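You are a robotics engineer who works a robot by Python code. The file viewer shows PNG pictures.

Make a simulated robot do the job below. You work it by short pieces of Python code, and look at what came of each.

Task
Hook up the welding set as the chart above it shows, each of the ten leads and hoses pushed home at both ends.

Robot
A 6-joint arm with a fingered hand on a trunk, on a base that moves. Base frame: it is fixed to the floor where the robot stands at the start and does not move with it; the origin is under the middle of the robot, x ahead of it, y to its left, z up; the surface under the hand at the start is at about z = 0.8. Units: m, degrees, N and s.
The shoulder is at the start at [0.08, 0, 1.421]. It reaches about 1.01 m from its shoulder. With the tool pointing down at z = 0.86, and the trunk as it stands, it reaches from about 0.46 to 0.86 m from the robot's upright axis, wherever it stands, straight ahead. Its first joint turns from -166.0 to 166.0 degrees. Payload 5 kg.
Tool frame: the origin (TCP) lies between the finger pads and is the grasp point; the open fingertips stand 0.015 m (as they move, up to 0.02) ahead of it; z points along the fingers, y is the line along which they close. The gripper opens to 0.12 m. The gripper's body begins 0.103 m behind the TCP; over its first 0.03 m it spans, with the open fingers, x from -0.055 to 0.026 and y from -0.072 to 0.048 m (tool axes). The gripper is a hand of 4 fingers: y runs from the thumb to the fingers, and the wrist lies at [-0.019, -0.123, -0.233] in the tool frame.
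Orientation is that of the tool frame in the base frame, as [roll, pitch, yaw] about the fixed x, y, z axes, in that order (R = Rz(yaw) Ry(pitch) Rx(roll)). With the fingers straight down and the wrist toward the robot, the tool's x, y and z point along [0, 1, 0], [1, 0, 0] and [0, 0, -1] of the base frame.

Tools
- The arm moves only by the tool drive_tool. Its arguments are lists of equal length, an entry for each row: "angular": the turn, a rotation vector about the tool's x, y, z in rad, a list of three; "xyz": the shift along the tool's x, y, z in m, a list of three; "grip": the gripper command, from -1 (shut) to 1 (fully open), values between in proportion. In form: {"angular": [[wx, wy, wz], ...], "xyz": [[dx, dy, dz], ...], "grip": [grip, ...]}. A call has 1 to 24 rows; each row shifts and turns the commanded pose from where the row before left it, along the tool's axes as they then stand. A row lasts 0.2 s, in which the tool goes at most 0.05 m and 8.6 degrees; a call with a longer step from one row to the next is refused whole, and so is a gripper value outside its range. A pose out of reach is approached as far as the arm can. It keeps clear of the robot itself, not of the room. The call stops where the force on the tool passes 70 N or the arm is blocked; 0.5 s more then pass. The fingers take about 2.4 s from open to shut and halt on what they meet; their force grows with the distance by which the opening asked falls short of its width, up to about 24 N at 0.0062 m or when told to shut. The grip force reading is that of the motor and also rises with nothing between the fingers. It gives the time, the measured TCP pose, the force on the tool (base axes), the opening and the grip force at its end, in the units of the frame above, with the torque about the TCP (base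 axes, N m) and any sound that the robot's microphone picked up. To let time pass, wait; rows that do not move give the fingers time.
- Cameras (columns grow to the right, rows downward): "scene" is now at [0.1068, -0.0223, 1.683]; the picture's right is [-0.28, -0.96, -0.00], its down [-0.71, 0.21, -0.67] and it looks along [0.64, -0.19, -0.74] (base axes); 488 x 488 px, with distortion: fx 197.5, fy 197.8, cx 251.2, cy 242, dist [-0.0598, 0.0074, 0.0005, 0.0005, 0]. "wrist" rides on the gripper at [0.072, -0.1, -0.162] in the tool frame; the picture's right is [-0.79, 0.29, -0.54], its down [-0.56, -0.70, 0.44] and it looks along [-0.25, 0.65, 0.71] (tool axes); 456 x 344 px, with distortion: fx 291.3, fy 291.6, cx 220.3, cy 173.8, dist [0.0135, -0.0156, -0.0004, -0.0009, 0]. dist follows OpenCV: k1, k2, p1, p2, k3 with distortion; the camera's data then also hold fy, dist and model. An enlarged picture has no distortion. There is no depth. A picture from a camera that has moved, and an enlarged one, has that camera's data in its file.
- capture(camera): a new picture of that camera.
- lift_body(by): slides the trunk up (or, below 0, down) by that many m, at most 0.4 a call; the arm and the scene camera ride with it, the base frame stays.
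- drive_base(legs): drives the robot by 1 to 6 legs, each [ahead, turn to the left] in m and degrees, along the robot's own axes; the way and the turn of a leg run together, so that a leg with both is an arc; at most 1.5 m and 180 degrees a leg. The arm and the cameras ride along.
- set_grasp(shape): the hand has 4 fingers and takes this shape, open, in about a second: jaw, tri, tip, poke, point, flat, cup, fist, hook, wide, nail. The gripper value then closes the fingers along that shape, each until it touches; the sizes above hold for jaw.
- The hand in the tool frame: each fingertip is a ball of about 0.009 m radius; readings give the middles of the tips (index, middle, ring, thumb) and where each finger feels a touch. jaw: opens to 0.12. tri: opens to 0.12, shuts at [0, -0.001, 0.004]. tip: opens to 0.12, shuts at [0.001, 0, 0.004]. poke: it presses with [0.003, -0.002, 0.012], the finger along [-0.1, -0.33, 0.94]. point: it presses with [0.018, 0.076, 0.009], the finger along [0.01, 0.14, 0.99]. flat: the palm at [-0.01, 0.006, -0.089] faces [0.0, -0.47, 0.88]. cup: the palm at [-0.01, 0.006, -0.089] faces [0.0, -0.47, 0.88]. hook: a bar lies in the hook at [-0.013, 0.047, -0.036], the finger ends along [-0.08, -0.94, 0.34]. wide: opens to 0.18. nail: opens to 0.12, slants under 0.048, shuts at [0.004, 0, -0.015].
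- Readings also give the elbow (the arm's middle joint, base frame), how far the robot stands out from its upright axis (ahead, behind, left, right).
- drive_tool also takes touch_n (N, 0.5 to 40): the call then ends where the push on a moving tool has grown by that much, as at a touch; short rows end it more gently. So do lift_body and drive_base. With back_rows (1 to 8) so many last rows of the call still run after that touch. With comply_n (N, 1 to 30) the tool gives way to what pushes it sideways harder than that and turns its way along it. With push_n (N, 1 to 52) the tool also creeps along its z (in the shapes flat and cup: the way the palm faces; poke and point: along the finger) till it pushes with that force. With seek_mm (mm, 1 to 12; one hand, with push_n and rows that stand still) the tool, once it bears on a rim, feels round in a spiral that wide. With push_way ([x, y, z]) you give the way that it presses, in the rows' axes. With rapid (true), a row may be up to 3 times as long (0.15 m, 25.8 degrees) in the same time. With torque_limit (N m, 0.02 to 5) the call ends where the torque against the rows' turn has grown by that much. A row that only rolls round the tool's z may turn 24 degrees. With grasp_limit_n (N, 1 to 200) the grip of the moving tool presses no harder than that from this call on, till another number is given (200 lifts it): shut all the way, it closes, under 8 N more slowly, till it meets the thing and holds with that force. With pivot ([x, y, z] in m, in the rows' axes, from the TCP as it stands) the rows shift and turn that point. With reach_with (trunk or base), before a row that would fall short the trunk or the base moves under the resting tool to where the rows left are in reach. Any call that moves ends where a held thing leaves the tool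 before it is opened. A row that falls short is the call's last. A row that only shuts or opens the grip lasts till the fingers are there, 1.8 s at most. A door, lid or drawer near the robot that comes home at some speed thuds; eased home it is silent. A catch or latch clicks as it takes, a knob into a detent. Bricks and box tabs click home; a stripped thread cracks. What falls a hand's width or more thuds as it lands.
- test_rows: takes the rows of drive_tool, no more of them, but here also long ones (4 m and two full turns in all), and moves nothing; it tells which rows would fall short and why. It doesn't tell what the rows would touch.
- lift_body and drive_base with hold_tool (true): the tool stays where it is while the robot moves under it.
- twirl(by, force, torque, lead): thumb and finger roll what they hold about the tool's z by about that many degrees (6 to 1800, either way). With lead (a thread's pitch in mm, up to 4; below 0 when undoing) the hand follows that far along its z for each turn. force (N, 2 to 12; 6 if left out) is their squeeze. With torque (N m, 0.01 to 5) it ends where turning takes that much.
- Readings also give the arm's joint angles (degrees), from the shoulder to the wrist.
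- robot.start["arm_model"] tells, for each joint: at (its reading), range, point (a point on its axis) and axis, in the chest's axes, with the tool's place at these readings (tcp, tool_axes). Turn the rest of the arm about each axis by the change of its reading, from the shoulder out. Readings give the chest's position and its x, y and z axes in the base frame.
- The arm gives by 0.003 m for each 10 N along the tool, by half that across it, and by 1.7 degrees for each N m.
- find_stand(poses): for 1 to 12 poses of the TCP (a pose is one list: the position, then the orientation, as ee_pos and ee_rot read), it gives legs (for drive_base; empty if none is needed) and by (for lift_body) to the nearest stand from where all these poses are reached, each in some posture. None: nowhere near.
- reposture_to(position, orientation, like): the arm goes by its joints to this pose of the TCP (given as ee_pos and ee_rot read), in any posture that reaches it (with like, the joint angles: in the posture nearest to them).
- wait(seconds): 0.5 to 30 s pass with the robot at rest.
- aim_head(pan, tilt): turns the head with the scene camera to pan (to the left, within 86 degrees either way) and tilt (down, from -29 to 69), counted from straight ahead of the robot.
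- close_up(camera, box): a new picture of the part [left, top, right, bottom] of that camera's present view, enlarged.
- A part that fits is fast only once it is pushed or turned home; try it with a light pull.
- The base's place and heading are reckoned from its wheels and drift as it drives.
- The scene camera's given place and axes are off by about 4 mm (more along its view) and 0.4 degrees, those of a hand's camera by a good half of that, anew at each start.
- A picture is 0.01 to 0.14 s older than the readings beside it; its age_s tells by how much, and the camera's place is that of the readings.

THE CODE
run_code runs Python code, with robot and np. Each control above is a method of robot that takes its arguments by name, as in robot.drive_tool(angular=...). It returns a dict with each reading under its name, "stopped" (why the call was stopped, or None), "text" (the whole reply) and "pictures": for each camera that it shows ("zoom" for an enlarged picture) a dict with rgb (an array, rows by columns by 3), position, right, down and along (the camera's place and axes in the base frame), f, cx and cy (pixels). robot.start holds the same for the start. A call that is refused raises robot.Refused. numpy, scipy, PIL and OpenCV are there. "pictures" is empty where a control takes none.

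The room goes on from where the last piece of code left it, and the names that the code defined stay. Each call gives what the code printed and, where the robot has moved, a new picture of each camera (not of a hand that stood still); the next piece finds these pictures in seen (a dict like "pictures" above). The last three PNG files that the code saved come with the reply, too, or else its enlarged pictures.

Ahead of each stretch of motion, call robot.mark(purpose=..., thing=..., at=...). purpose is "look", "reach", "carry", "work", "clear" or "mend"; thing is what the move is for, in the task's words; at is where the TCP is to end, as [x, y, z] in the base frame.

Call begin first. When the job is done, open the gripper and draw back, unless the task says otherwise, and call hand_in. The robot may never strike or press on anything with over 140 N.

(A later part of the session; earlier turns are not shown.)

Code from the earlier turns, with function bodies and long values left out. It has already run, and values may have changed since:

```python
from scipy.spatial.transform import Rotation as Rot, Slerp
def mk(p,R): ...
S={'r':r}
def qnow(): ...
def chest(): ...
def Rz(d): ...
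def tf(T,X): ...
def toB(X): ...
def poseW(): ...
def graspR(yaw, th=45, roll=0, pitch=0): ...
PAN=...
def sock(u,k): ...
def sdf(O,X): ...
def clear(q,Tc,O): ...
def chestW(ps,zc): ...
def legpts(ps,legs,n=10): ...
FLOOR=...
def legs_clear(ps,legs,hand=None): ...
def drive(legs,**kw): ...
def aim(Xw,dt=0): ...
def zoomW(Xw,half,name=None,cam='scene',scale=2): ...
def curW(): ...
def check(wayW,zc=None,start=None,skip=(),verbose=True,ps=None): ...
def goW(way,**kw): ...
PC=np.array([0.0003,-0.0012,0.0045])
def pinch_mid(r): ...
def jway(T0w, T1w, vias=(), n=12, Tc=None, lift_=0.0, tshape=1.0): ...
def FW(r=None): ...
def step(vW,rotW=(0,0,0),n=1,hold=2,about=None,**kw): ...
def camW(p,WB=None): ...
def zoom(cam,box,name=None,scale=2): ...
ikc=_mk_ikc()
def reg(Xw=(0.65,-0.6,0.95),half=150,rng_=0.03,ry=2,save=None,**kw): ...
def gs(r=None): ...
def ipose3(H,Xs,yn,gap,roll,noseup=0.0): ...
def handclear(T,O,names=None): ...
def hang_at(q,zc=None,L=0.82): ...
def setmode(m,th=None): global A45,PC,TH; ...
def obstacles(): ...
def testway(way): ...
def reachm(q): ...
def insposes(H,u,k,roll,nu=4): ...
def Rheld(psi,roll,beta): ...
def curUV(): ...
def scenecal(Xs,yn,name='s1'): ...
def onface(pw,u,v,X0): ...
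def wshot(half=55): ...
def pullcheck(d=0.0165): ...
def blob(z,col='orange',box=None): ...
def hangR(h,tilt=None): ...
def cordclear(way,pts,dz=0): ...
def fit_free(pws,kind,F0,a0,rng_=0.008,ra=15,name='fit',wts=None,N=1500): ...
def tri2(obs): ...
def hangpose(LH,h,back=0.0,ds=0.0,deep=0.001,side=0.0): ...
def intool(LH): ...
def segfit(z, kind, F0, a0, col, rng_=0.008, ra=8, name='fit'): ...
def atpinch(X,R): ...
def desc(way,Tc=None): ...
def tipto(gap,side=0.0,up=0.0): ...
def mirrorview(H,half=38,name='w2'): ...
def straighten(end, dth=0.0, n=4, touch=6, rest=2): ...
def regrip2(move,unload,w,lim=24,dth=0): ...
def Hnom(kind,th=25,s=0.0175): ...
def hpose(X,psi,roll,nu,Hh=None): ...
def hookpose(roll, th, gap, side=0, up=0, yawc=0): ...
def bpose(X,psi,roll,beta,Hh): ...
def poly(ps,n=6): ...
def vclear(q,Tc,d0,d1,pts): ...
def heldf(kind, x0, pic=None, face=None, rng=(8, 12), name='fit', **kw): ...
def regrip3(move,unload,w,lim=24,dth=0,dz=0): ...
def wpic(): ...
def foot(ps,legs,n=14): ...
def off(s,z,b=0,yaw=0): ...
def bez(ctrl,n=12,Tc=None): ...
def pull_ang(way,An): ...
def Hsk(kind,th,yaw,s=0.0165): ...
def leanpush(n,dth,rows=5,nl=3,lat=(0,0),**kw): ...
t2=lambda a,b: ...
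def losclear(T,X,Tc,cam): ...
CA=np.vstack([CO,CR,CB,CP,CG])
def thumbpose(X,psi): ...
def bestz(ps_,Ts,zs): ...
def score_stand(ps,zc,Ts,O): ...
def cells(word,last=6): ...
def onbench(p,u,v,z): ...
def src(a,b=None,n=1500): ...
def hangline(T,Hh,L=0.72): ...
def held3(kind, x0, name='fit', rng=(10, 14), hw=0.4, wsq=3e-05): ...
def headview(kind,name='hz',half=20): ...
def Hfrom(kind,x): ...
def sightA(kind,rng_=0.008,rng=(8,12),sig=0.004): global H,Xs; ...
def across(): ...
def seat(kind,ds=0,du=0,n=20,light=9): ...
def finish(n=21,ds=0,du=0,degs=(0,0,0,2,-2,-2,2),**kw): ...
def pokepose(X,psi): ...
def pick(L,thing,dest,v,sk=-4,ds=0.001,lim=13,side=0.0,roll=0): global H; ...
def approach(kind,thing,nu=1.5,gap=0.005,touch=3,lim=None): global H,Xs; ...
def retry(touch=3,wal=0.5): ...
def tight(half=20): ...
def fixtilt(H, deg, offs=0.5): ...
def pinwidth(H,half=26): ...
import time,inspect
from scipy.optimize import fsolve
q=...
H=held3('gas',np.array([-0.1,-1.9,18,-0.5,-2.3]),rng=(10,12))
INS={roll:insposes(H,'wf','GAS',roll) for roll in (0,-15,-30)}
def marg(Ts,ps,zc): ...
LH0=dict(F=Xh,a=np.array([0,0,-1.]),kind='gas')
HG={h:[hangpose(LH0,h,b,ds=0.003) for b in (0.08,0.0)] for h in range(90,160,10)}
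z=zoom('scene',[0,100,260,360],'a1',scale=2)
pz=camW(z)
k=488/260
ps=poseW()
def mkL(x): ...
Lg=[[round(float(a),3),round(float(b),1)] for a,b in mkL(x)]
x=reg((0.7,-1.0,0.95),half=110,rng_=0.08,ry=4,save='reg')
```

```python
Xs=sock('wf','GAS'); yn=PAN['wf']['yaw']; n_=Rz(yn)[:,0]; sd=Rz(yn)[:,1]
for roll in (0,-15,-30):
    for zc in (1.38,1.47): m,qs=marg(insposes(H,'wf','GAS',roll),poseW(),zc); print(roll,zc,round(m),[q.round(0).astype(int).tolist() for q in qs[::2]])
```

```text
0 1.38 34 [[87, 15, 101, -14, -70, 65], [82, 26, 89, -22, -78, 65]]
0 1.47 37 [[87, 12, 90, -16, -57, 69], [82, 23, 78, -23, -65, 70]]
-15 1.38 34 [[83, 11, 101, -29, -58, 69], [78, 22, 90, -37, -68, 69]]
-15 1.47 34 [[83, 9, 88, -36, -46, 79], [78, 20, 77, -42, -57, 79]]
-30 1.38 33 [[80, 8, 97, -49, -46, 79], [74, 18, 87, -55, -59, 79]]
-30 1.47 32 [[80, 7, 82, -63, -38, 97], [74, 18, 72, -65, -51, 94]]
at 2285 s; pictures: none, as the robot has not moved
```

```python
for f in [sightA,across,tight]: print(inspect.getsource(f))
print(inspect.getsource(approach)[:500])
S['roll']=-15; Tg=ipose3(H,Xs,yn,0.04,S['roll'],5); Tc=S['WB']@chest(); qg=ikc(np.linalg.inv(Tc)@Tg); q0=qnow(); print(qg.round(0))
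CP=poly([(0.89,-1.175,0.858),(0.95,-1.2,0.84),(0.96,-1.27,0.81),(0.88,-1.38,0.805)])
O=obstacles(); Ot={k:O[k] for k in ('table','wf','legFL')}
for ctl in ([[70,66,128,-8,-70,102],[118,50,130,-10,-75,100],[108,-2,122,-22,-72,80]],[[75,66,128,-8,-70,102],[125,55,130,-10,-75,100],[112,-10,122,-25,-68,80]]):
    way=bez([q0]+ctl+[qg],n=20); check(way)
    for T in way[1::2]:
        hl=hangline(T,H,0.75); a=T[:3,:3]@H['a']; print('  ',tf(T,PC).round(2),'yaw %.0f up %.0f'%(np.degrees(np.arctan2(a[1],a[0])),np.degrees(np.arcsin(a[2]))),'end',hl[-1].round(2),'bench %.2f cords %.2f robot %.2f'%(sdf(Ot,hl).min(),np.linalg.norm(hl[:,None]-CA[None],axis=2).min(),np.linalg.norm(hl[-1,:2]-poseW()[:2])),ikc(np.linalg.inv(Tc)@T).round(0).astype(int).tolist())
```

```text
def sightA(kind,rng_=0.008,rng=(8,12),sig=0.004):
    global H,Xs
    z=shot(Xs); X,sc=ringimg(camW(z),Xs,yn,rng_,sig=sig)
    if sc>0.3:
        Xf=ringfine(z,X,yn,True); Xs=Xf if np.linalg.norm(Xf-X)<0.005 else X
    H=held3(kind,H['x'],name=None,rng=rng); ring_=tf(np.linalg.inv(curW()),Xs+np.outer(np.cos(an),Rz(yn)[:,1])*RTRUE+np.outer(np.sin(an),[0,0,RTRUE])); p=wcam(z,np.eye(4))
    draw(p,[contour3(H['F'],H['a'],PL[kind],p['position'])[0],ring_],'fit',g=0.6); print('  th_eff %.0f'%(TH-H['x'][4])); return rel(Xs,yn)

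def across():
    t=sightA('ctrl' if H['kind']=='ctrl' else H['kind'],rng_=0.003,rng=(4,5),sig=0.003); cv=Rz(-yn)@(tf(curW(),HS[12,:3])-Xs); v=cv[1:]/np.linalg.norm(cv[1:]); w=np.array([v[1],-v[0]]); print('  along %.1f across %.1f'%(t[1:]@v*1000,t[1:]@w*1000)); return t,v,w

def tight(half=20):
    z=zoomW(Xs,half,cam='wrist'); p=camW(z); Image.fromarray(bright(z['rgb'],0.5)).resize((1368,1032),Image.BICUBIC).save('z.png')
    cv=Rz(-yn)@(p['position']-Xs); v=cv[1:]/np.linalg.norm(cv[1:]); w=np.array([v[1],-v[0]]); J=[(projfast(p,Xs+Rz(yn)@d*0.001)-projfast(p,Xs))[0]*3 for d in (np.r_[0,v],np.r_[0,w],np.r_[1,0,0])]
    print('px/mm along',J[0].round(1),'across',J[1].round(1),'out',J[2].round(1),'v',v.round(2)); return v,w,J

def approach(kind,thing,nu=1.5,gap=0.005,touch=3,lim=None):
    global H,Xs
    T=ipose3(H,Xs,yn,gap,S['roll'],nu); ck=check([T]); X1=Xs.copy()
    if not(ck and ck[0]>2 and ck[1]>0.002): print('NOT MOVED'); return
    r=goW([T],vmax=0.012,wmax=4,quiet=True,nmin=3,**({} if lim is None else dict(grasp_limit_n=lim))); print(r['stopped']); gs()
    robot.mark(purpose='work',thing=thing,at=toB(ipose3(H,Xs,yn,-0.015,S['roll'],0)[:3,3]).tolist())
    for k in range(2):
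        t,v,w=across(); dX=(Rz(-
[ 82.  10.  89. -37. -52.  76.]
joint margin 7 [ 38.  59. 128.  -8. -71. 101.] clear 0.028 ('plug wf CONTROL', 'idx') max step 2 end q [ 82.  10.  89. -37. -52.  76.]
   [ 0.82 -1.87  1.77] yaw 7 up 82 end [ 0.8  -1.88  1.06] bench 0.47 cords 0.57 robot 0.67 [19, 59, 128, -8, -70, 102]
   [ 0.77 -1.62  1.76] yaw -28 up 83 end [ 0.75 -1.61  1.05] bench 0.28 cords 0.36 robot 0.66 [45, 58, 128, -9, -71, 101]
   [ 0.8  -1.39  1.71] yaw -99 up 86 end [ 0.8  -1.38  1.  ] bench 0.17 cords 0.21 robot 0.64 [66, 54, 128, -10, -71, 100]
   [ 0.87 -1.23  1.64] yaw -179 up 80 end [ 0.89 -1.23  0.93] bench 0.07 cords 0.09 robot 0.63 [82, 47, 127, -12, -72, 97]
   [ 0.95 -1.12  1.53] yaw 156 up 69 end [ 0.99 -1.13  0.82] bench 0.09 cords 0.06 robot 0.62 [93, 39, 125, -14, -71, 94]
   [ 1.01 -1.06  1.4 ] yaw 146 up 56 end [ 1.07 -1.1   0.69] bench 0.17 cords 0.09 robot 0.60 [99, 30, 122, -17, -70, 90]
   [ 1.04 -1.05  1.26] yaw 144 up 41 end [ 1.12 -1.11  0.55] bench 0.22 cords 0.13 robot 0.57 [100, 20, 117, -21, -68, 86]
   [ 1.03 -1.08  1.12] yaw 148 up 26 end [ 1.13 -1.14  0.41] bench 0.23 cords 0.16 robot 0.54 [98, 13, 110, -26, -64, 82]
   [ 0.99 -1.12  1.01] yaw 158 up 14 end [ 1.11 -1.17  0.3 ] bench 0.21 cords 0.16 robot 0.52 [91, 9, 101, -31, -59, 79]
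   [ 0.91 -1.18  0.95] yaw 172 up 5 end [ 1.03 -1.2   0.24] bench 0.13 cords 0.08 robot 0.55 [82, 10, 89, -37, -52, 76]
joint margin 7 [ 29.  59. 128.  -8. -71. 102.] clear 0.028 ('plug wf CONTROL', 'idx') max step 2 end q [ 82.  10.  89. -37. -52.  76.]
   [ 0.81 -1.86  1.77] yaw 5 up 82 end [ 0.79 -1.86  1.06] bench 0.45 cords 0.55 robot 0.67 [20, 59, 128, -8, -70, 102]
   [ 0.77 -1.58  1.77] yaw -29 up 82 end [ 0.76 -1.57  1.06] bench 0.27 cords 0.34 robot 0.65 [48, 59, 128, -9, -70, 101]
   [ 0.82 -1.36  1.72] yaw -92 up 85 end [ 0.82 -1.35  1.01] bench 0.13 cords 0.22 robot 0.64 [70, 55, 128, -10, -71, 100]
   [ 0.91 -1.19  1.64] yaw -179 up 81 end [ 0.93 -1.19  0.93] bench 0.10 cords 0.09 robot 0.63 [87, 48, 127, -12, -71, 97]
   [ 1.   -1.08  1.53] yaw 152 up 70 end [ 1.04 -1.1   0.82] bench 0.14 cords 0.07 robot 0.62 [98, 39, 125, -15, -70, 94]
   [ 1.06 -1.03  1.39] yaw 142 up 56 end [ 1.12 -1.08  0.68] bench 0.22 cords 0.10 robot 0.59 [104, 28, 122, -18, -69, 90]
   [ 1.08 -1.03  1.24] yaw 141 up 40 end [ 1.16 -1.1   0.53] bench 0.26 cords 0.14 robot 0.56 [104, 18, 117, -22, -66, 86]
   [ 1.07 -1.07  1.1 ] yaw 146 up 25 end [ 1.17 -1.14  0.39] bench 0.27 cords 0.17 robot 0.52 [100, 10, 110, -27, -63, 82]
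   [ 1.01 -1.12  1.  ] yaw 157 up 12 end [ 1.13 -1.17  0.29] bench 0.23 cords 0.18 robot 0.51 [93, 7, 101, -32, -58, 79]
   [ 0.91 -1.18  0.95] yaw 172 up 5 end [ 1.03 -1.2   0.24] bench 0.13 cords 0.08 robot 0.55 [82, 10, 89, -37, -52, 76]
at 2285 s; pictures: none, as the robot has not moved
```

```python
drive([[-0.23,4]]); aim((0.8,-1.05,0.95)); x=reg((0.7,-1.0,0.95),half=100,rng_=0.04,ry=3,save='reg')
for zc in (1.38,1.42,1.47): m,qs=marg(insposes(H,'wf','GAS',-15),poseW(),zc); print(zc,round(m),[q.round(0).astype(int).tolist() for q in qs[::2]])
Tc=S['WB']@chest(); qg=ikc(np.linalg.inv(Tc)@Tg); q0=qnow()
def showway(way):
    for T in way:
        hl=hangline(T,H,0.75); a=T[:3,:3]@H['a']; print('  ',tf(T,PC).round(2),'yaw %.0f up %.0f'%(np.degrees(np.arctan2(a[1],a[0])),np.degrees(np.arcsin(a[2]))),'end',hl[-1].round(2),'bench %.2f cords %.2f robot %.2f'%(sdf(Ot,hl).min(),np.linalg.norm(hl[:,None]-CA[None],axis=2).min(),np.linalg.norm(hl[-1,:2]-poseW()[:2])),ikc(np.linalg.inv(Tc)@T).round(0).astype(int).tolist())
way=bez([q0,[55,58,128,-8,-70,102],[80,35,132,-14,-78,100],[76,-2,116,-32,-80,88],qg],n=20); check(way); showway(way[1::2])
```

```text
stopped: None | time_s: 2289.4 | ee_pos: [0.394, -1.2098, 1.7573] | force: [0.8, 0.8, -0.5] | robot x, y, heading: [1.0665, -1.086, 179.5]
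  W [   1.5719   -1.4326 -133.757 ]
register [-0.0002 -0.0007 -0.0904] score 0.724
  at [   1.5717   -1.4334 -133.8474]
1.38 39 [[61, 21, 86, -49, -70, 93], [60, 35, 68, -50, -76, 91]]
1.42 43 [[61, 20, 80, -51, -66, 98], [60, 34, 62, -52, -72, 97]]
1.47 38 [[61, 20, 72, -54, -61, 106], [60, 35, 52, -54, -67, 104]]
joint margin 7 [ 28.  53. 128.  -9. -71. 101.] clear 0.028 ('plug wf CONTROL', 'idx') max step 5 end q [ 61.  22.  71. -53. -66. 101.]
   [ 1.02 -1.82  1.74] yaw 8 up 85 end [ 1.01 -1.82  1.03] bench 0.42 cords 0.51 robot 0.68 [12, 56, 128, -8, -70, 102]
   [ 0.92 -1.63  1.7 ] yaw -72 up 87 end [ 0.92 -1.63  0.99] bench 0.23 cords 0.31 robot 0.68 [32, 52, 128, -10, -71, 101]
   [ 0.88 -1.46  1.63] yaw -158 up 82 end [ 0.9  -1.46  0.92] bench 0.12 cords 0.14 robot 0.67 [47, 47, 128, -12, -73, 100]
   [ 0.88 -1.32  1.54] yaw 180 up 72 end [ 0.92 -1.32  0.83] bench 0.03 cords 0.02 robot 0.66 [58, 40, 126, -15, -74, 99]
   [ 0.9  -1.22  1.42] yaw 169 up 59 end [ 0.96 -1.23  0.71] bench 0.06 cords 0.01 robot 0.64 [66, 32, 123, -19, -75, 98]
   [ 0.93 -1.16  1.29] yaw 163 up 45 end [ 1.01 -1.19  0.58] bench 0.11 cords 0.07 robot 0.61 [70, 25, 118, -24, -76, 96]
   [ 0.96 -1.13  1.17] yaw 161 up 32 end [ 1.06 -1.17  0.46] bench 0.16 cords 0.12 robot 0.58 [71, 19, 111, -30, -75, 95]
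   [ 0.97 -1.13  1.06] yaw 162 up 19 end [ 1.09 -1.17  0.35] bench 0.19 cords 0.14 robot 0.55 [70, 15, 101, -37, -74, 96]
   [ 0.96 -1.15  0.98] yaw 165 up 9 end [ 1.09 -1.18  0.27] bench 0.19 cords 0.14 robot 0.55 [66, 16, 88, -45, -71, 97]
   [ 0.91 -1.18  0.95] yaw 172 up 5 end [ 1.03 -1.2   0.24] bench 0.13 cords 0.08 robot 0.59 [61, 22, 71, -53, -66, 101]
at 2291 s; pictures: scene, wrist, reg.png
```

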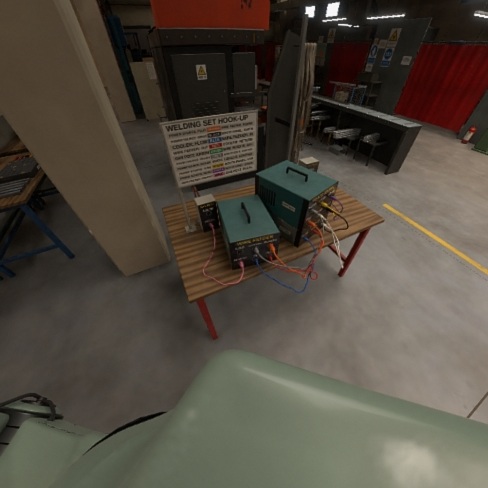

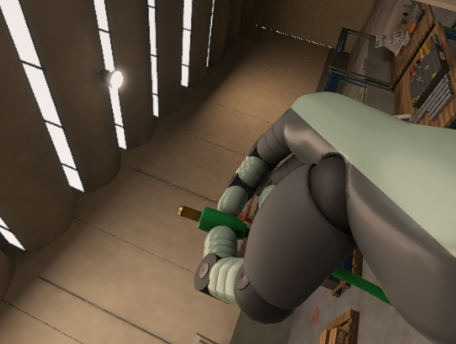

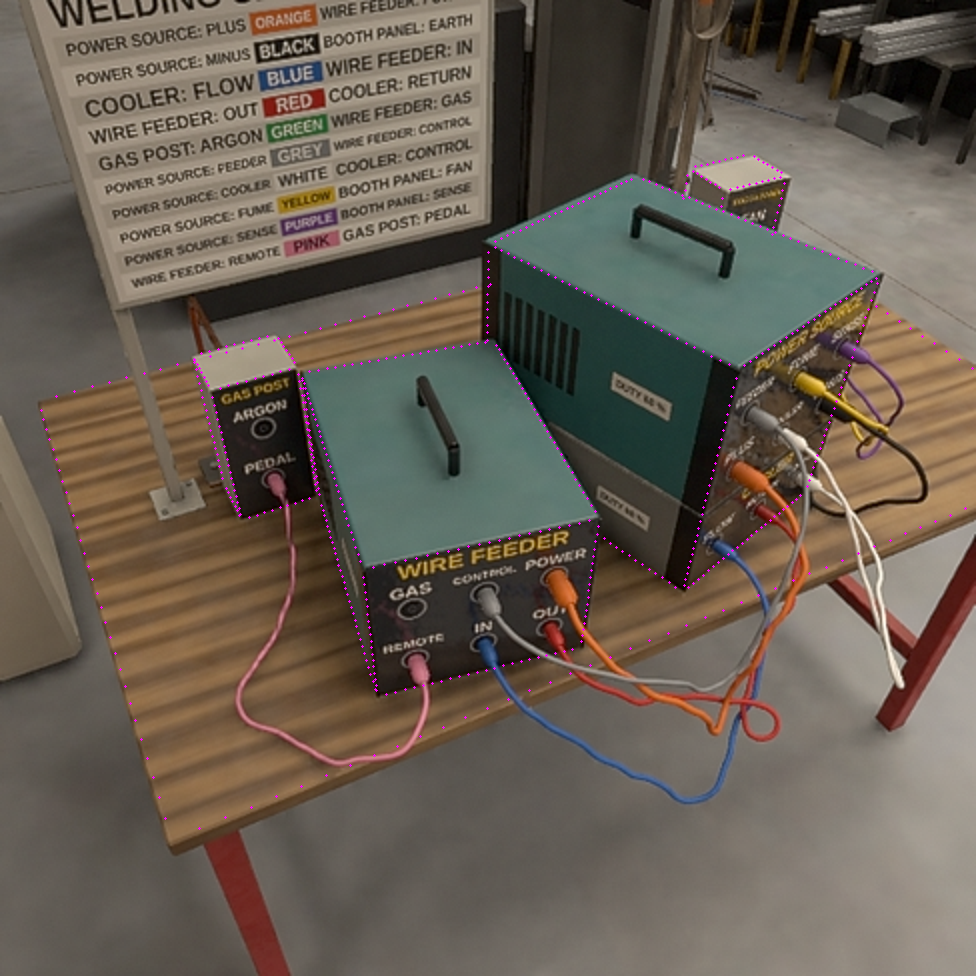

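```python
way=bez([q0,[-3,25,132,-12,-80,100],[20,-3,128,-25,-88,95],[66,3,112,-44,-82,95],qg],n=20); ck=check(way); showway(way[1::2])
mc=min(np.linalg.norm(hangline(T,H,0.75)[:,None]-CA[None],axis=2).min() for T in way); mb=min(sdf(Ot,hangline(T,H,0.75)).min() for T in way)
if ck and ck[0]>3 and ck[1]>0.02 and mc>0.07 and mb>0.1 and testway(way):
    robot.mark(purpose='carry',thing='green hose to WIRE FEEDER GAS',at=toB(ipose3(H,Xs,yn,-0.015,S['roll'],0)[:3,3]).tolist())
    r=goW(way,vmax=0.04,wmax=6,quiet=True); print(r['stopped'],r['time_s']); gs()
    sightA('gas',rng_=0.01,rng=(10,16)); print('  off model',(Rz(-yn)@(Xs-sock('wf','GAS'))*1000).round(1)); gs()
```

```text
joint margin 6 [ -3.  36. 129. -12. -76. 100.] clear 0.028 ('plug wf CONTROL', 'idx') max step 5 end q [ 61.  22.  71. -53. -66. 101.]
   [ 1.13 -1.99  1.61] yaw -111 up 80 end [ 1.14 -1.97  0.9 ] bench 0.55 cords 0.65 robot 0.69 [-8, 45, 129, -10, -73, 101]
   [ 1.06 -1.95  1.47] yaw -126 up 66 end [ 1.09 -1.91  0.76] bench 0.46 cords 0.57 robot 0.68 [-1, 33, 129, -13, -77, 100]
   [ 1.   -1.86  1.34] yaw -137 up 52 end [ 1.05 -1.81  0.63] bench 0.35 cords 0.46 robot 0.64 [7, 24, 128, -17, -80, 99]
   [ 0.95 -1.75  1.23] yaw -148 up 40 end [ 1.04 -1.69  0.52] bench 0.24 cords 0.35 robot 0.60 [16, 16, 125, -22, -81, 98]
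   [ 0.93 -1.61  1.15] yaw -159 up 30 end [ 1.04 -1.57  0.44] bench 0.16 cords 0.25 robot 0.55 [26, 11, 121, -27, -82, 97]
   [ 0.93 -1.48  1.08] yaw -170 up 22 end [ 1.05 -1.46  0.37] bench 0.15 cords 0.19 robot 0.52 [37, 8, 116, -33, -81, 97]
   [ 0.94 -1.36  1.03] yaw 180 up 16 end [ 1.07 -1.36  0.32] bench 0.17 cords 0.14 robot 0.51 [47, 8, 108, -38, -79, 97]
   [ 0.95 -1.26  1.  ] yaw 172 up 11 end [ 1.08 -1.28  0.29] bench 0.18 cords 0.12 robot 0.51 [55, 11, 98, -44, -76, 98]
   [ 0.95 -1.2   0.97] yaw 169 up 8 end [ 1.07 -1.22  0.26] bench 0.17 cords 0.12 robot 0.54 [60, 15, 86, -49, -72, 99]
   [ 0.91 -1.18  0.95] yaw 172 up 5 end [ 1.03 -1.2   0.24] bench 0.13 cords 0.08 robot 0.59 [61, 22, 71, -53, -66, 101]
every row is in reach
None 2301.7
  grip 2301.7 0.0082 5.9 [0.0039, 0.0121, -0.0143] [0.0036, -0.0173, -0.0167] ([0.0028, 0.0052, -0.0122], [0.0045, -0.0109, -0.0152])
ring [ 0.8347 -1.1647  0.9494] shift (out,side,up) mm [2.7 2.  0.9] score 0.99
ringfine [ 0.8344 -1.1636  0.9485] shift (out,side,up) [-0.5  0.9 -0.9] yaw -10.2 n 120 rms 0.10
held3 [-0.6  0.1 19.6 -5.6  5.4] score 0.31 tip [ 0.0371 -0.0068 -0.0051] next [(0.31, -5, 5), (0.31, -4, 6), (0.31, -4, 6), (0.31, -4, 6), (0.31, -4, 6), (0.31, -1, 0), (0.28, 0, -3)]
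  th_eff 15
tip gap/side/up mm [ 38.  -10.8   3. ] axis side/up deg [-9.2 11.3]
  off model [2.1 3.  0. ]
  grip 2301.7 0.0082 5.9 [0.0039, 0.0121, -0.0143] [0.0036, -0.0173, -0.0167] ([0.0028, 0.0052, -0.0122], [0.0045, -0.0109, -0.0152])
at 2303 s; pictures: scene, wrist, fit.png
```

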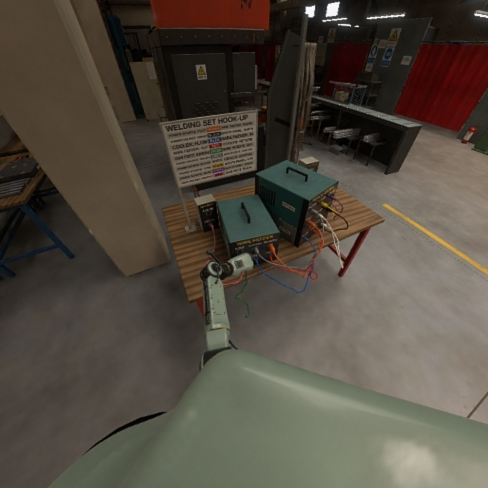

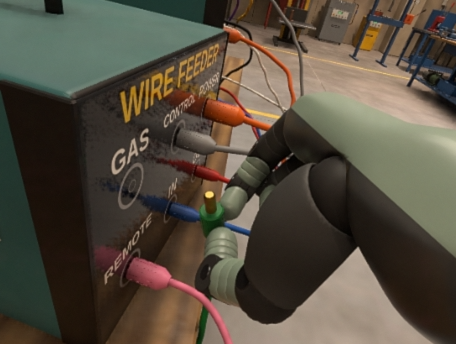

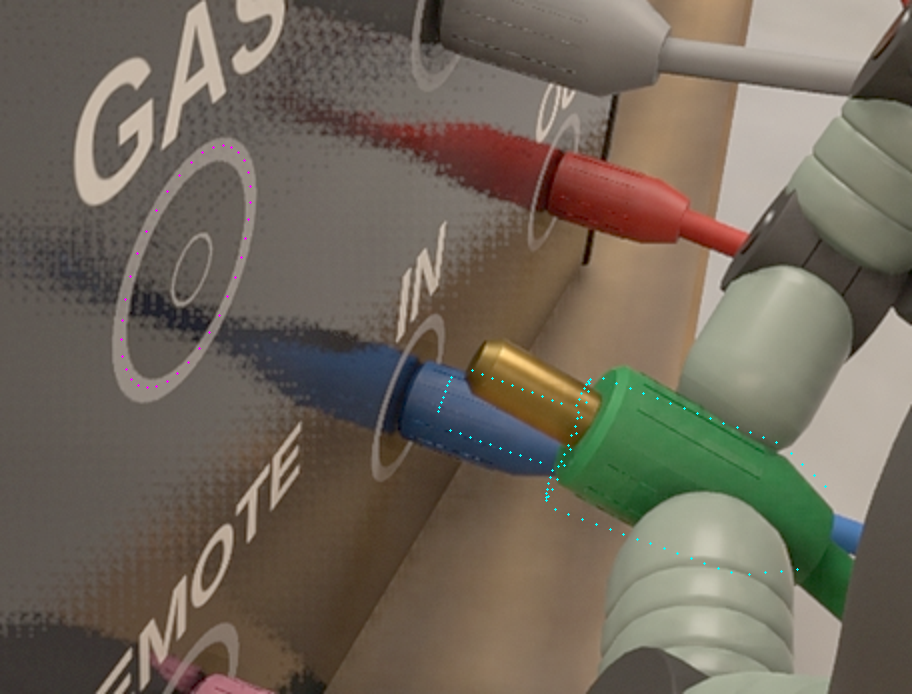

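```python
r=robot.wait(seconds=0.6); S['r']=r; gs(); FW(r)
Tw=curW(); mid=pinch_mid(r); zw=zoomW(tf(Tw,mid),55,'w1',cam='wrist',scale=2); zs=zoomW((1.0,-1.2,0.7),60,'a1',scale=2)
for ph in (50,75): Hx=held3('gas',np.array([0,0,18,0,ph]),rng=(15,16),name='fit%d'%ph,wsq=0)
```

```text
grip 2305.8 0.0057 6.1 [0.0047, 0.0104, -0.0136] [0.0031, -0.0169, -0.017] ([0.0089, 0.0063, -0.0059], [0.0087, -0.0108, -0.0078])
  F W [ 0.2  0.3 -1. ] T W [0.049 0.008 0.03 ] tips [0.0047, 0.0104, -0.0136] [0.0031, -0.0169, -0.017]
held3 [-0.3 -3.3 14.5  9.2 70.2] score 0.77 tip [ 0.03    0.0021 -0.0271] next [(0.77, 9, 70), (0.77, 9, 70), (0.77, 9, 70), (0.77, 9, 70), (0.27, 14, 57), (0.26, -17, 33), (0.25, -13, 28)]
held3 [-0.3 -3.4 14.6  8.8 70.5] score 0.78 tip [ 0.03    0.002  -0.0273] next [(0.78, 9, 71), (0.78, 9, 71), (0.78, 9, 71), (0.77, 6, 71), (0.65, -7, 77), (0.65, -7, 77), (0.64, -12, 79)]
at 2310 s; pictures: scene, wrist, a1.png, fit50.png, fit75.png
```

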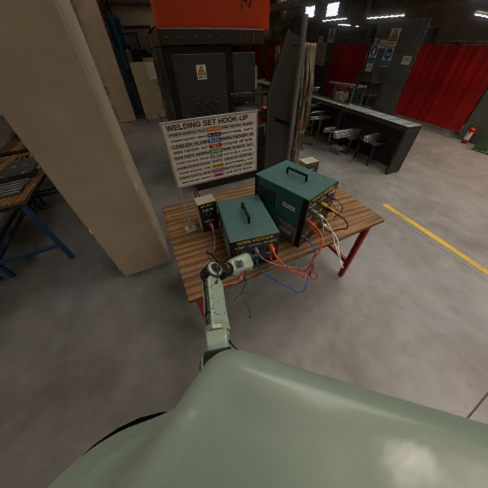

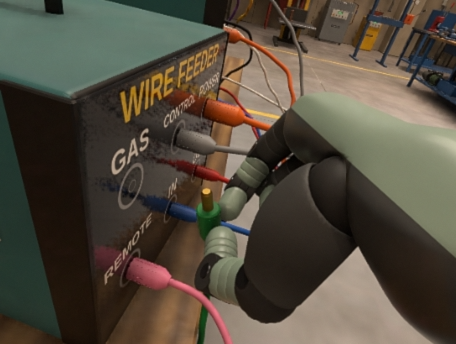

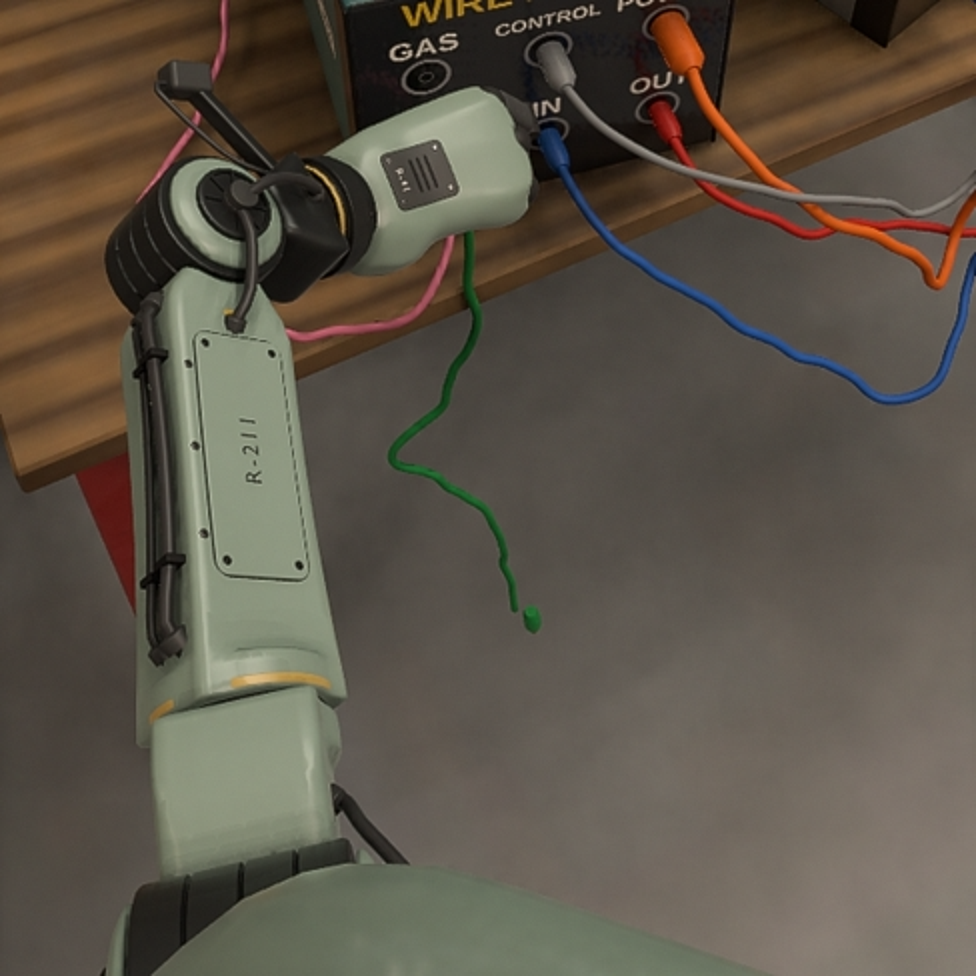

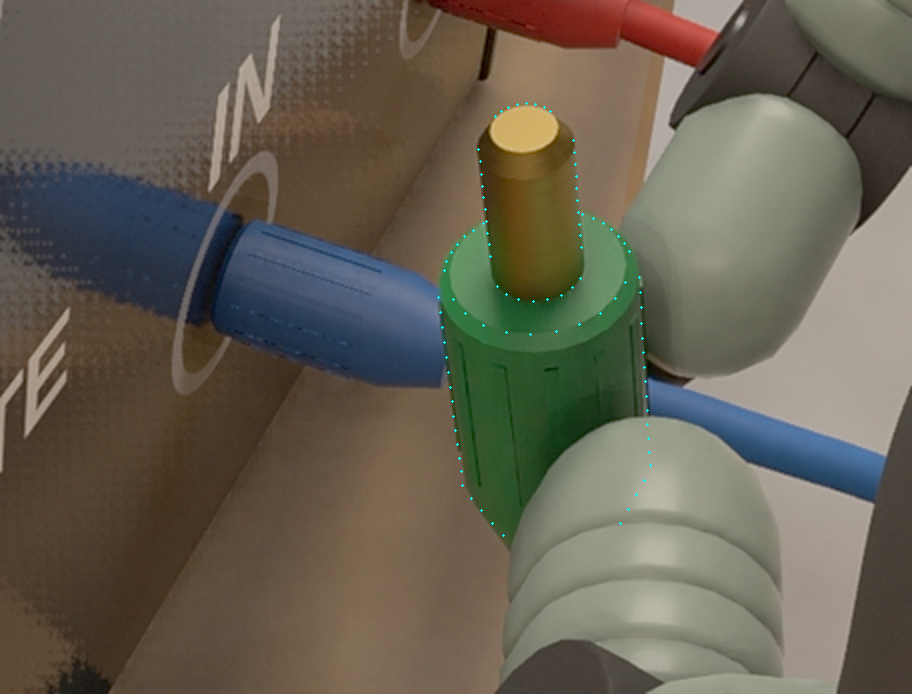

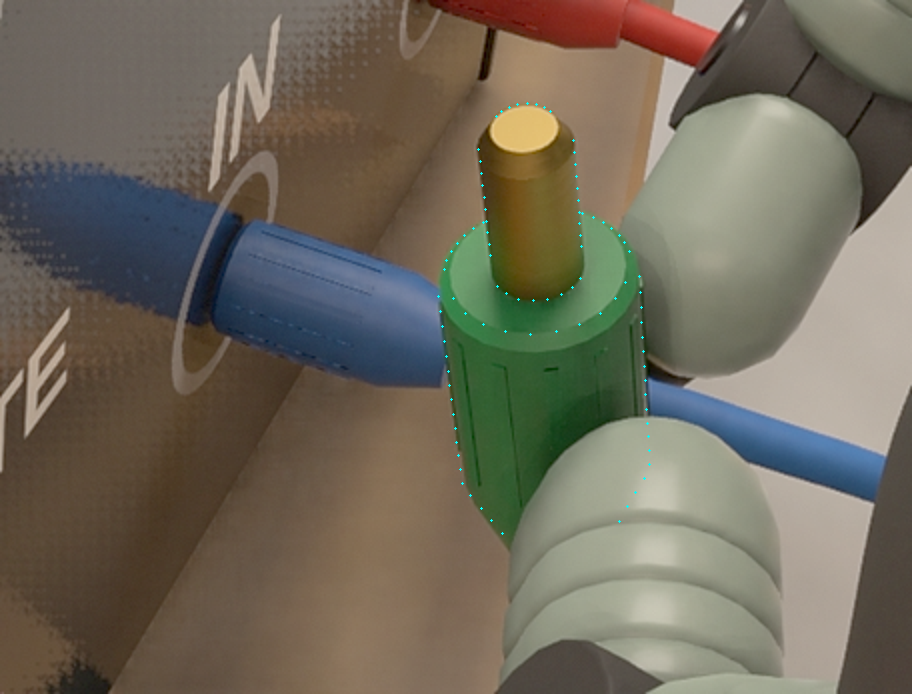

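```python
Hp=Hx; H0=Hnom('gas',20,0.016); Tw=curW(); print('plug axis W',(Tw[:3,:3]@Hp['a']).round(2),'pinch',tf(Tw,PC),'rel',(Rz(-yn)@(tf(Tw,PC)-Xs)).round(3))
ps=poseW(); O=obstacles()
print('--- insertion rolls')
for roll in (-55,-65,-75,-85):
    Ts=insposes(H0,'wf','GAS',roll); print(roll,handclear(Ts[-1],O))
    for zc in (1.1,1.2,1.3,1.4,1.47):
        m,qs=marg(Ts,ps,zc); print('    ',zc,round(m),None if qs is None else ([q.round(0).astype(int).tolist() for q in qs[::2]],np.round(clear(qs[-1],chestW(ps,zc),{k:O[k] for k in ('table','legFL')})[0],3)))
print('--- pitching at the panel')
Xp=Xs+n_*0.009+[0,0,0.052]
for zc in (1.47,1.3,1.15):
    print(zc,[None if (q:=ikc(np.linalg.inv(chestW(ps,zc))@mk(Xp-graspR(yn+180,20,0,p_)@PC,graspR(yn+180,20,0,p_)))) is None else q.round(0).astype(int).tolist() for p_ in (10,30,50,70,85)])
```

```text
plug axis W [-0.21 -0.07  0.97] pinch [ 0.9051 -1.179   0.9472] rel [ 0.072 -0.003 -0.001]
--- insertion rolls
-55 {'wf': 0.006}
     1.1 37 ([[55, 30, 98, -80, -68, 68], [53, 43, 77, -86, -77, 72]], np.float64(0.091))
     1.2 39 ([[55, 24, 89, -86, -67, 83], [53, 38, 68, -90, -76, 85]], np.float64(0.091))
     1.3 38 ([[55, 22, 76, -93, -66, 100], [53, 37, 53, -94, -77, 102]], np.float64(0.091))
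     1.4 -99 None
     1.47 -99 None
-65 {'wf': 0.006}
     1.1 40 ([[56, 28, 95, -90, -62, 73], [54, 40, 74, -97, -72, 77]], np.float64(0.051))
     1.2 41 ([[56, 23, 85, -98, -63, 89], [54, 37, 63, -101, -74, 91]], np.float64(0.051))
     1.3 26 ([[56, 22, 70, -105, -66, 107], [54, 39, 42, -105, -78, 110]], np.float64(0.051))
     1.4 -99 None
     1.47 -99 None
-75 {'table': 0.026, 'wf': 0.006}
     1.1 43 ([[57, 26, 92, -101, -56, 79], [54, 39, 71, -108, -69, 83]], np.float64(0.011))
     1.2 41 ([[57, 22, 80, -110, -61, 96], [54, 37, 57, -113, -74, 98]], np.float64(0.011))
     1.3 5 ([[57, 23, 63, -118, -68, 114], [54, 44, 25, -117, -84, 120]], np.float64(0.011))
     1.4 -99 None
     1.47 -99 None
-85 {'table': -0.011, 'wf': 0.006}
     1.1 44 ([[58, 24, 89, -114, -53, 88], [56, 37, 66, -120, -67, 90]], np.float64(-0.026))
     1.2 35 ([[58, 22, 75, -124, -60, 104], [56, 38, 49, -124, -76, 105]], np.float64(-0.026))
     1.3 -99 None
     1.4 -99 None
     1.47 -99 None
--- pitching at the panel
1.47 [[64, 33, 68, -35, -70, 95], [65, 24, 74, -39, -51, 110], [65, 20, 69, -62, -32, 144], [66, 23, 51, -118, -31, -148], None]
1.3 [[64, 41, 84, -33, -90, 82], [65, 30, 93, -31, -72, 94], [65, 22, 94, -37, -51, 112], [66, 19, 86, -64, -31, 150], [65, 21, 74, -106, -29, -159]]
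1.15 [[64, 53, 87, -34, -103, 73], [65, 43, 99, -30, -89, 84], [65, 33, 104, -30, -68, 98], [66, 26, 101, -40, -45, 121], [65, 24, 94, -64, -31, 153]]
at 2310 s; pictures: none, as the robot has not moved
```

```python
def ppose(gap,pitch,side=0.012,up=0.05): R=graspR(yn+180,20,0,pitch); return mk(Xs+n_*gap+sd*side+[0,0,up]-R@PC,R)
for p_ in (19,45,70,90): print(p_,handclear(ppose(0.009,p_),obstacles()))
def pitchpush(d,n,push,lim,hold=1):
    R=curW()[:3,:3]; w=R.T@(sd*np.radians(d)); assert (Rot.from_rotvec(sd*0.1).apply(-n_))[2]>0
    pw_=Rot.from_rotvec(w/2).inv().apply(R.T@(-n_))
    r=robot.drive_tool(angular=[[0,0,0]]*hold+[(w/n).tolist()]*n+[[0,0,0]],xyz=[[0,0,0]]*(n+hold+1),grip=[-1]*(n+hold+1),push_n=push,push_way=pw_.tolist(),pivot=PC.tolist(),grasp_limit_n=lim); S['r']=r
    print(r['stopped'],r['time_s'],(Rz(-yn)@(tf(curW(),PC)-Xs)).round(4),qnow().round(0)); FW(r); gs(); return r
way=jway(curW(),ppose(0.026,19),n=4); ck=check(way+[ppose(0.012,19),ppose(0.009,45)],skip=('wf',))
if ck and ck[0]>5:
    robot.mark(purpose='mend',thing='green hose plug (it swung in the pinch)',at=toB(ppose(0.009,45)[:3,3]).tolist())
    r=goW(way,vmax=0.025,quiet=True); print(r['stopped']); gs()
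    r=step(-n_*0.02,n=4,hold=0,touch_n=2.5); gs(); print((Rz(-yn)@(tf(curW(),PC)-Xs)).round(4))
    if r['stopped'] and r['grip_width']>0.003:
        pitchpush(26,5,7,4.5,hold=2)
    z=zoomW(tf(curW(),PC),55,'w1',cam='wrist',scale=2)
```

```text
19 {'wf': 0.001}
45 {'wf': 0.001, 'plug wf CONTROL': 0.026}
70 {'wf': 0.001, 'plug wf CONTROL': 0.023}
90 {'wf': 0.002, 'plug wf CONTROL': 0.018}
joint margin 41 [ 67.  21.  71. -52. -35. 131.] clear 0.023 ('plug wf CONTROL', 'idx') max step 8 end q [ 67.  21.  71. -52. -35. 131.]
stopped in row 4: the held thing left the tool; the commanded pose is now the measured one
  grip 2310.9 0.0 3.6 [0.0064, 0.006, -0.014] [0.0034, -0.0101, -0.0164] None
   None 2312.2 TCP W [ 0.8493 -1.1599  0.9642] {}
  F W [-0.5 -0.2 -0.3] T W [ 0.021 -0.006 -0.02 ] tips [0.0073, 0.0047, -0.0155] [0.002, -0.0079, -0.0167]
  grip 2312.2 0.0 13.2 [0.0073, 0.0047, -0.0155] [0.002, -0.0079, -0.0167] None
[0.0202 0.004  0.0306]
at 2313 s; pictures: scene, wrist, w1.png
```

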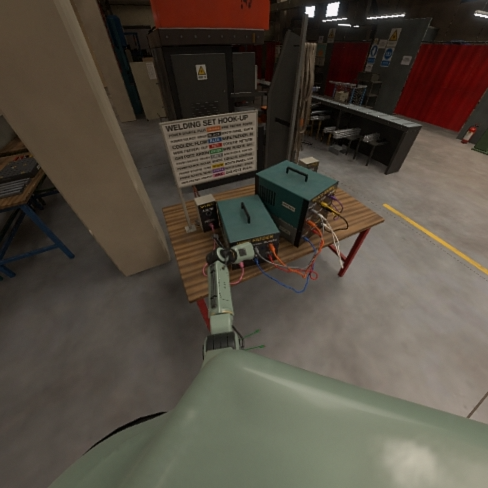

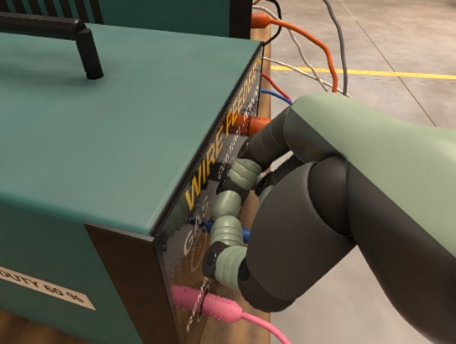

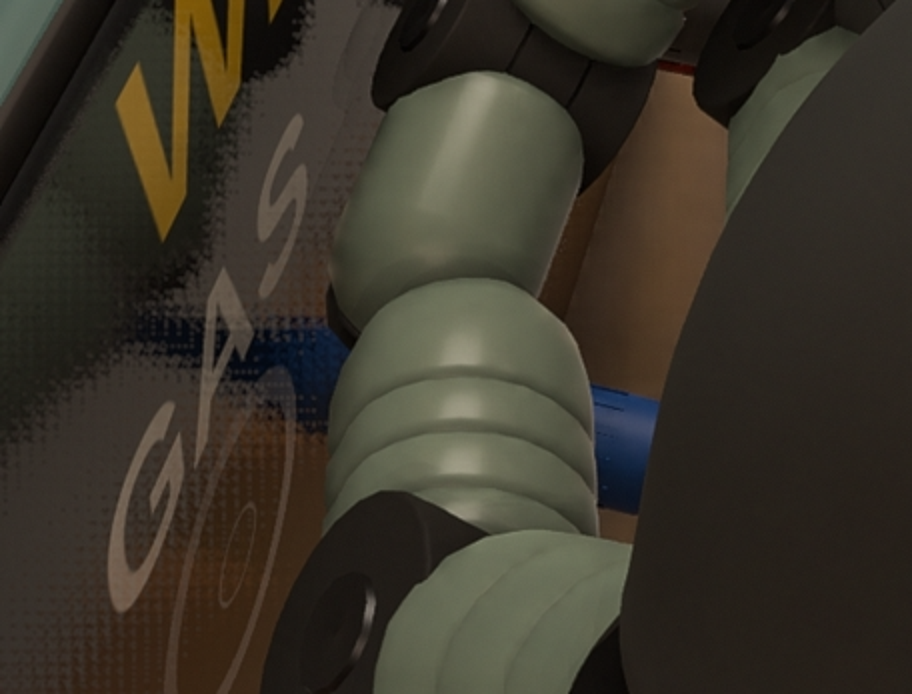

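```python
print(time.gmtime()[3:5]); z=zoomW((1.05,-1.2,0.0),45,'a1',scale=2)
cs=cells('floor'); print(cs)
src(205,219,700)
```

```text
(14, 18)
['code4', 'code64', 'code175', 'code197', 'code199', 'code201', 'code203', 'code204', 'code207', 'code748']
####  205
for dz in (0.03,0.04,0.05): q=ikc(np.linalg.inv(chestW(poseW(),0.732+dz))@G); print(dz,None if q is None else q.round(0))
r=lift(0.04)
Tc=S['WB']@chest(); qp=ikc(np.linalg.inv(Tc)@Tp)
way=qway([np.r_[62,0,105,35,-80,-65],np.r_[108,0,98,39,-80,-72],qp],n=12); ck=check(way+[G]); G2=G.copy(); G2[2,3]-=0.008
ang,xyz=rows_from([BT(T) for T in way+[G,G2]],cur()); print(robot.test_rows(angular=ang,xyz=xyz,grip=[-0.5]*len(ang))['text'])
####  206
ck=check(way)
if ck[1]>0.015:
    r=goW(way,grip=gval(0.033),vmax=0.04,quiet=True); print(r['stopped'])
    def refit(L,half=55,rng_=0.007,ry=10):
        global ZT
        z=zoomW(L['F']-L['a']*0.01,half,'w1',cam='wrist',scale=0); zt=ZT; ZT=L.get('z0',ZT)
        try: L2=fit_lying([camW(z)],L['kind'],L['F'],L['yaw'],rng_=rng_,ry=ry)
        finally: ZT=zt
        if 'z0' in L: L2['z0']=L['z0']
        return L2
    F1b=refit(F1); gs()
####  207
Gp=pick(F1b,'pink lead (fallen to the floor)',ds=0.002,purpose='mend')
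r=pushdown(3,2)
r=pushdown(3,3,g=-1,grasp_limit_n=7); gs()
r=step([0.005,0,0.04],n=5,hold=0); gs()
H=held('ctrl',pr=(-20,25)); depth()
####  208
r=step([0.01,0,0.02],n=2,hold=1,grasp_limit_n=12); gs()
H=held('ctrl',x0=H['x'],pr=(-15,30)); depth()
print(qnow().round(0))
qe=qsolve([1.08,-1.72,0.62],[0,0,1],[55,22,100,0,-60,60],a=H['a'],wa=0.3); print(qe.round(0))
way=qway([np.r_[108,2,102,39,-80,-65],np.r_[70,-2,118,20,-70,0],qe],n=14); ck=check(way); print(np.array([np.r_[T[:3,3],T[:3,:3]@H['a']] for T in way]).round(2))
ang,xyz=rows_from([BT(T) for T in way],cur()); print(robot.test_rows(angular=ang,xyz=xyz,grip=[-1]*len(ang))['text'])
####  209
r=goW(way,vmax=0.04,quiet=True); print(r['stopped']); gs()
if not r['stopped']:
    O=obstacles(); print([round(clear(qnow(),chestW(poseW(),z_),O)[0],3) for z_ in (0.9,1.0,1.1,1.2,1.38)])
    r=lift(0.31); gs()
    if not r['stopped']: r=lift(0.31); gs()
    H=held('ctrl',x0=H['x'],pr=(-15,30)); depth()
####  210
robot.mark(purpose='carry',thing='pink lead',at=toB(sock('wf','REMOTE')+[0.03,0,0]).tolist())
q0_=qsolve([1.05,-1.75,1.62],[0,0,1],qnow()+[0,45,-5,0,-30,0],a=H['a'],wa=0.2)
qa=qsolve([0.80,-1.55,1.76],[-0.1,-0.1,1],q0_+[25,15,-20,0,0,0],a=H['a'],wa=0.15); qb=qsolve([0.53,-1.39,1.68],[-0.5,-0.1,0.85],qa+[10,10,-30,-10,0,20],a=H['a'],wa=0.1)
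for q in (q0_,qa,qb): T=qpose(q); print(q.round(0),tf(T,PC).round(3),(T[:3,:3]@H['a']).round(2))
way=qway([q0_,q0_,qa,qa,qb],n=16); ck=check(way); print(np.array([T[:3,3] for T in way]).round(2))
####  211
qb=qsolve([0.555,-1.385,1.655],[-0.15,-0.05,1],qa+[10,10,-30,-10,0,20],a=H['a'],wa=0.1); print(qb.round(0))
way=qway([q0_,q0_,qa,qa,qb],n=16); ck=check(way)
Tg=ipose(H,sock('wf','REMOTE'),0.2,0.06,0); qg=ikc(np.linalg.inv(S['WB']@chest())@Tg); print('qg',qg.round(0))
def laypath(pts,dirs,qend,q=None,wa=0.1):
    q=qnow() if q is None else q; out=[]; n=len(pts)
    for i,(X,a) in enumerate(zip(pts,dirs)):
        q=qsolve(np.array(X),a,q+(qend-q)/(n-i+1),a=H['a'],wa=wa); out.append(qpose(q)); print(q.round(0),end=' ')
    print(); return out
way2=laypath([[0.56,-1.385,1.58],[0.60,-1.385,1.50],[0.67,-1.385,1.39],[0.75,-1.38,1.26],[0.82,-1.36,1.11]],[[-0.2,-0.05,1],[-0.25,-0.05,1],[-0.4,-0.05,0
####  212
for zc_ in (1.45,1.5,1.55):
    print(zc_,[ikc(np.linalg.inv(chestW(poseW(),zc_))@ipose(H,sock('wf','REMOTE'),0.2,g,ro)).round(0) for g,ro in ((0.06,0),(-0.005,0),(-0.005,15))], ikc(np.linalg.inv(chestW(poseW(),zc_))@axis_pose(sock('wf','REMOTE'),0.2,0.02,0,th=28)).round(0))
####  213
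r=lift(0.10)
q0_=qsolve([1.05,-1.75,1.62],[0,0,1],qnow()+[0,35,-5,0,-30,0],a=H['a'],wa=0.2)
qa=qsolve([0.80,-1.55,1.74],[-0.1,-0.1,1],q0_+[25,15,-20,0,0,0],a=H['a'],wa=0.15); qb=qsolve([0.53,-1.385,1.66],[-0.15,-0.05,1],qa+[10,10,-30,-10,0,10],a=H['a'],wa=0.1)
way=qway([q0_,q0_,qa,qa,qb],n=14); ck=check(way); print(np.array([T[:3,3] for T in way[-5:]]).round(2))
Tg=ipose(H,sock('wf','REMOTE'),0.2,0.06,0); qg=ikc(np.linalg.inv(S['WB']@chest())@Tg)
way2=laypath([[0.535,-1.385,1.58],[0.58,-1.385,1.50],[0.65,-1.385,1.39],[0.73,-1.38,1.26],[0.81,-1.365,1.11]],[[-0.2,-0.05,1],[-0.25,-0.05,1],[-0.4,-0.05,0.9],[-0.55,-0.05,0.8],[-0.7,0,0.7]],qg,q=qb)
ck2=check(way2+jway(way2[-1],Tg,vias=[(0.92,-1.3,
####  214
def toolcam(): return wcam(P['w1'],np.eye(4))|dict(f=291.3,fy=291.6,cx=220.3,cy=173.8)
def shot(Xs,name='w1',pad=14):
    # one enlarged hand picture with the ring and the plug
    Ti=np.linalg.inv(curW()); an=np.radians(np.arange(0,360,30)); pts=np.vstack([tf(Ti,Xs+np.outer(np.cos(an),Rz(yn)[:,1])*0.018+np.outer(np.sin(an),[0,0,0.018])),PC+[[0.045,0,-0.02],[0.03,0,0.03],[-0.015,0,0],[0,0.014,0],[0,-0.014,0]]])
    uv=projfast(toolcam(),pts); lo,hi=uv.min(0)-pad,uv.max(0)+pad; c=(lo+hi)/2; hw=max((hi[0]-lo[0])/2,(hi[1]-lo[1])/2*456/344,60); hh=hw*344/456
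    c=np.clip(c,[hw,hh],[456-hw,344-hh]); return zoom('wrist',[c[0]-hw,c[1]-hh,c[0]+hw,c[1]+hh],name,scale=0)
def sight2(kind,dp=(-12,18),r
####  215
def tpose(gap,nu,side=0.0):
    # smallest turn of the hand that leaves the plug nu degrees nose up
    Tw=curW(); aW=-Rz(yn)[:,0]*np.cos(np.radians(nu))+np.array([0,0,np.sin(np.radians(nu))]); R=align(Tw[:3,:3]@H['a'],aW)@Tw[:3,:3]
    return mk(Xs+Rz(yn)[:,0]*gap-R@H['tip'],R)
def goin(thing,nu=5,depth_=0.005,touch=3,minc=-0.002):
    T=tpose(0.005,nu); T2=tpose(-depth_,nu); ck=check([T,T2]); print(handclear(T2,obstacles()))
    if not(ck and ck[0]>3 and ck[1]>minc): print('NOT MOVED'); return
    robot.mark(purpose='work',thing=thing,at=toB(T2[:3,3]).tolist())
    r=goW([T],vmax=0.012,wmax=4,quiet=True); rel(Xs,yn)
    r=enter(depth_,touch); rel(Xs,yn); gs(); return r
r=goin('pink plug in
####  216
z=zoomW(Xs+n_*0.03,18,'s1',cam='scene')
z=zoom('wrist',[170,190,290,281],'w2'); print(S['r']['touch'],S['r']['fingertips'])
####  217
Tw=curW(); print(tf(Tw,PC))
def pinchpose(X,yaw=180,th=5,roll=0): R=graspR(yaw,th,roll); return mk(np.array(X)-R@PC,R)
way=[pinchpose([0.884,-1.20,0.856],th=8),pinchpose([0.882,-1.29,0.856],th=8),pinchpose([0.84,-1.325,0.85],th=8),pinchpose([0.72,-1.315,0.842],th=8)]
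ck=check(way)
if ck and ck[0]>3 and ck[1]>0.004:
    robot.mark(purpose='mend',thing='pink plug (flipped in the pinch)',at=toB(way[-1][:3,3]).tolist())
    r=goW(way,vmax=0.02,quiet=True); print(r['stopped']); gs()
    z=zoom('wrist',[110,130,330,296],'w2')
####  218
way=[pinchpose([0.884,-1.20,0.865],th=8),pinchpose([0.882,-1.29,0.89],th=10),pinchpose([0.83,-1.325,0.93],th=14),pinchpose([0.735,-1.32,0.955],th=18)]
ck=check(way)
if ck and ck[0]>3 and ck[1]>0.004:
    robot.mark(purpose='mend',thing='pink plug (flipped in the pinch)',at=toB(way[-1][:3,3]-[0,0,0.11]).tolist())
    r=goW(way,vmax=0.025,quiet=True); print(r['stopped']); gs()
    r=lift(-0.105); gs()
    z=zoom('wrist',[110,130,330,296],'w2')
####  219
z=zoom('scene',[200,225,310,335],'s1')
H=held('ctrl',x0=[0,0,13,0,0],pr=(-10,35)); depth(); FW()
at 2313 s; pictures: a1.png
```

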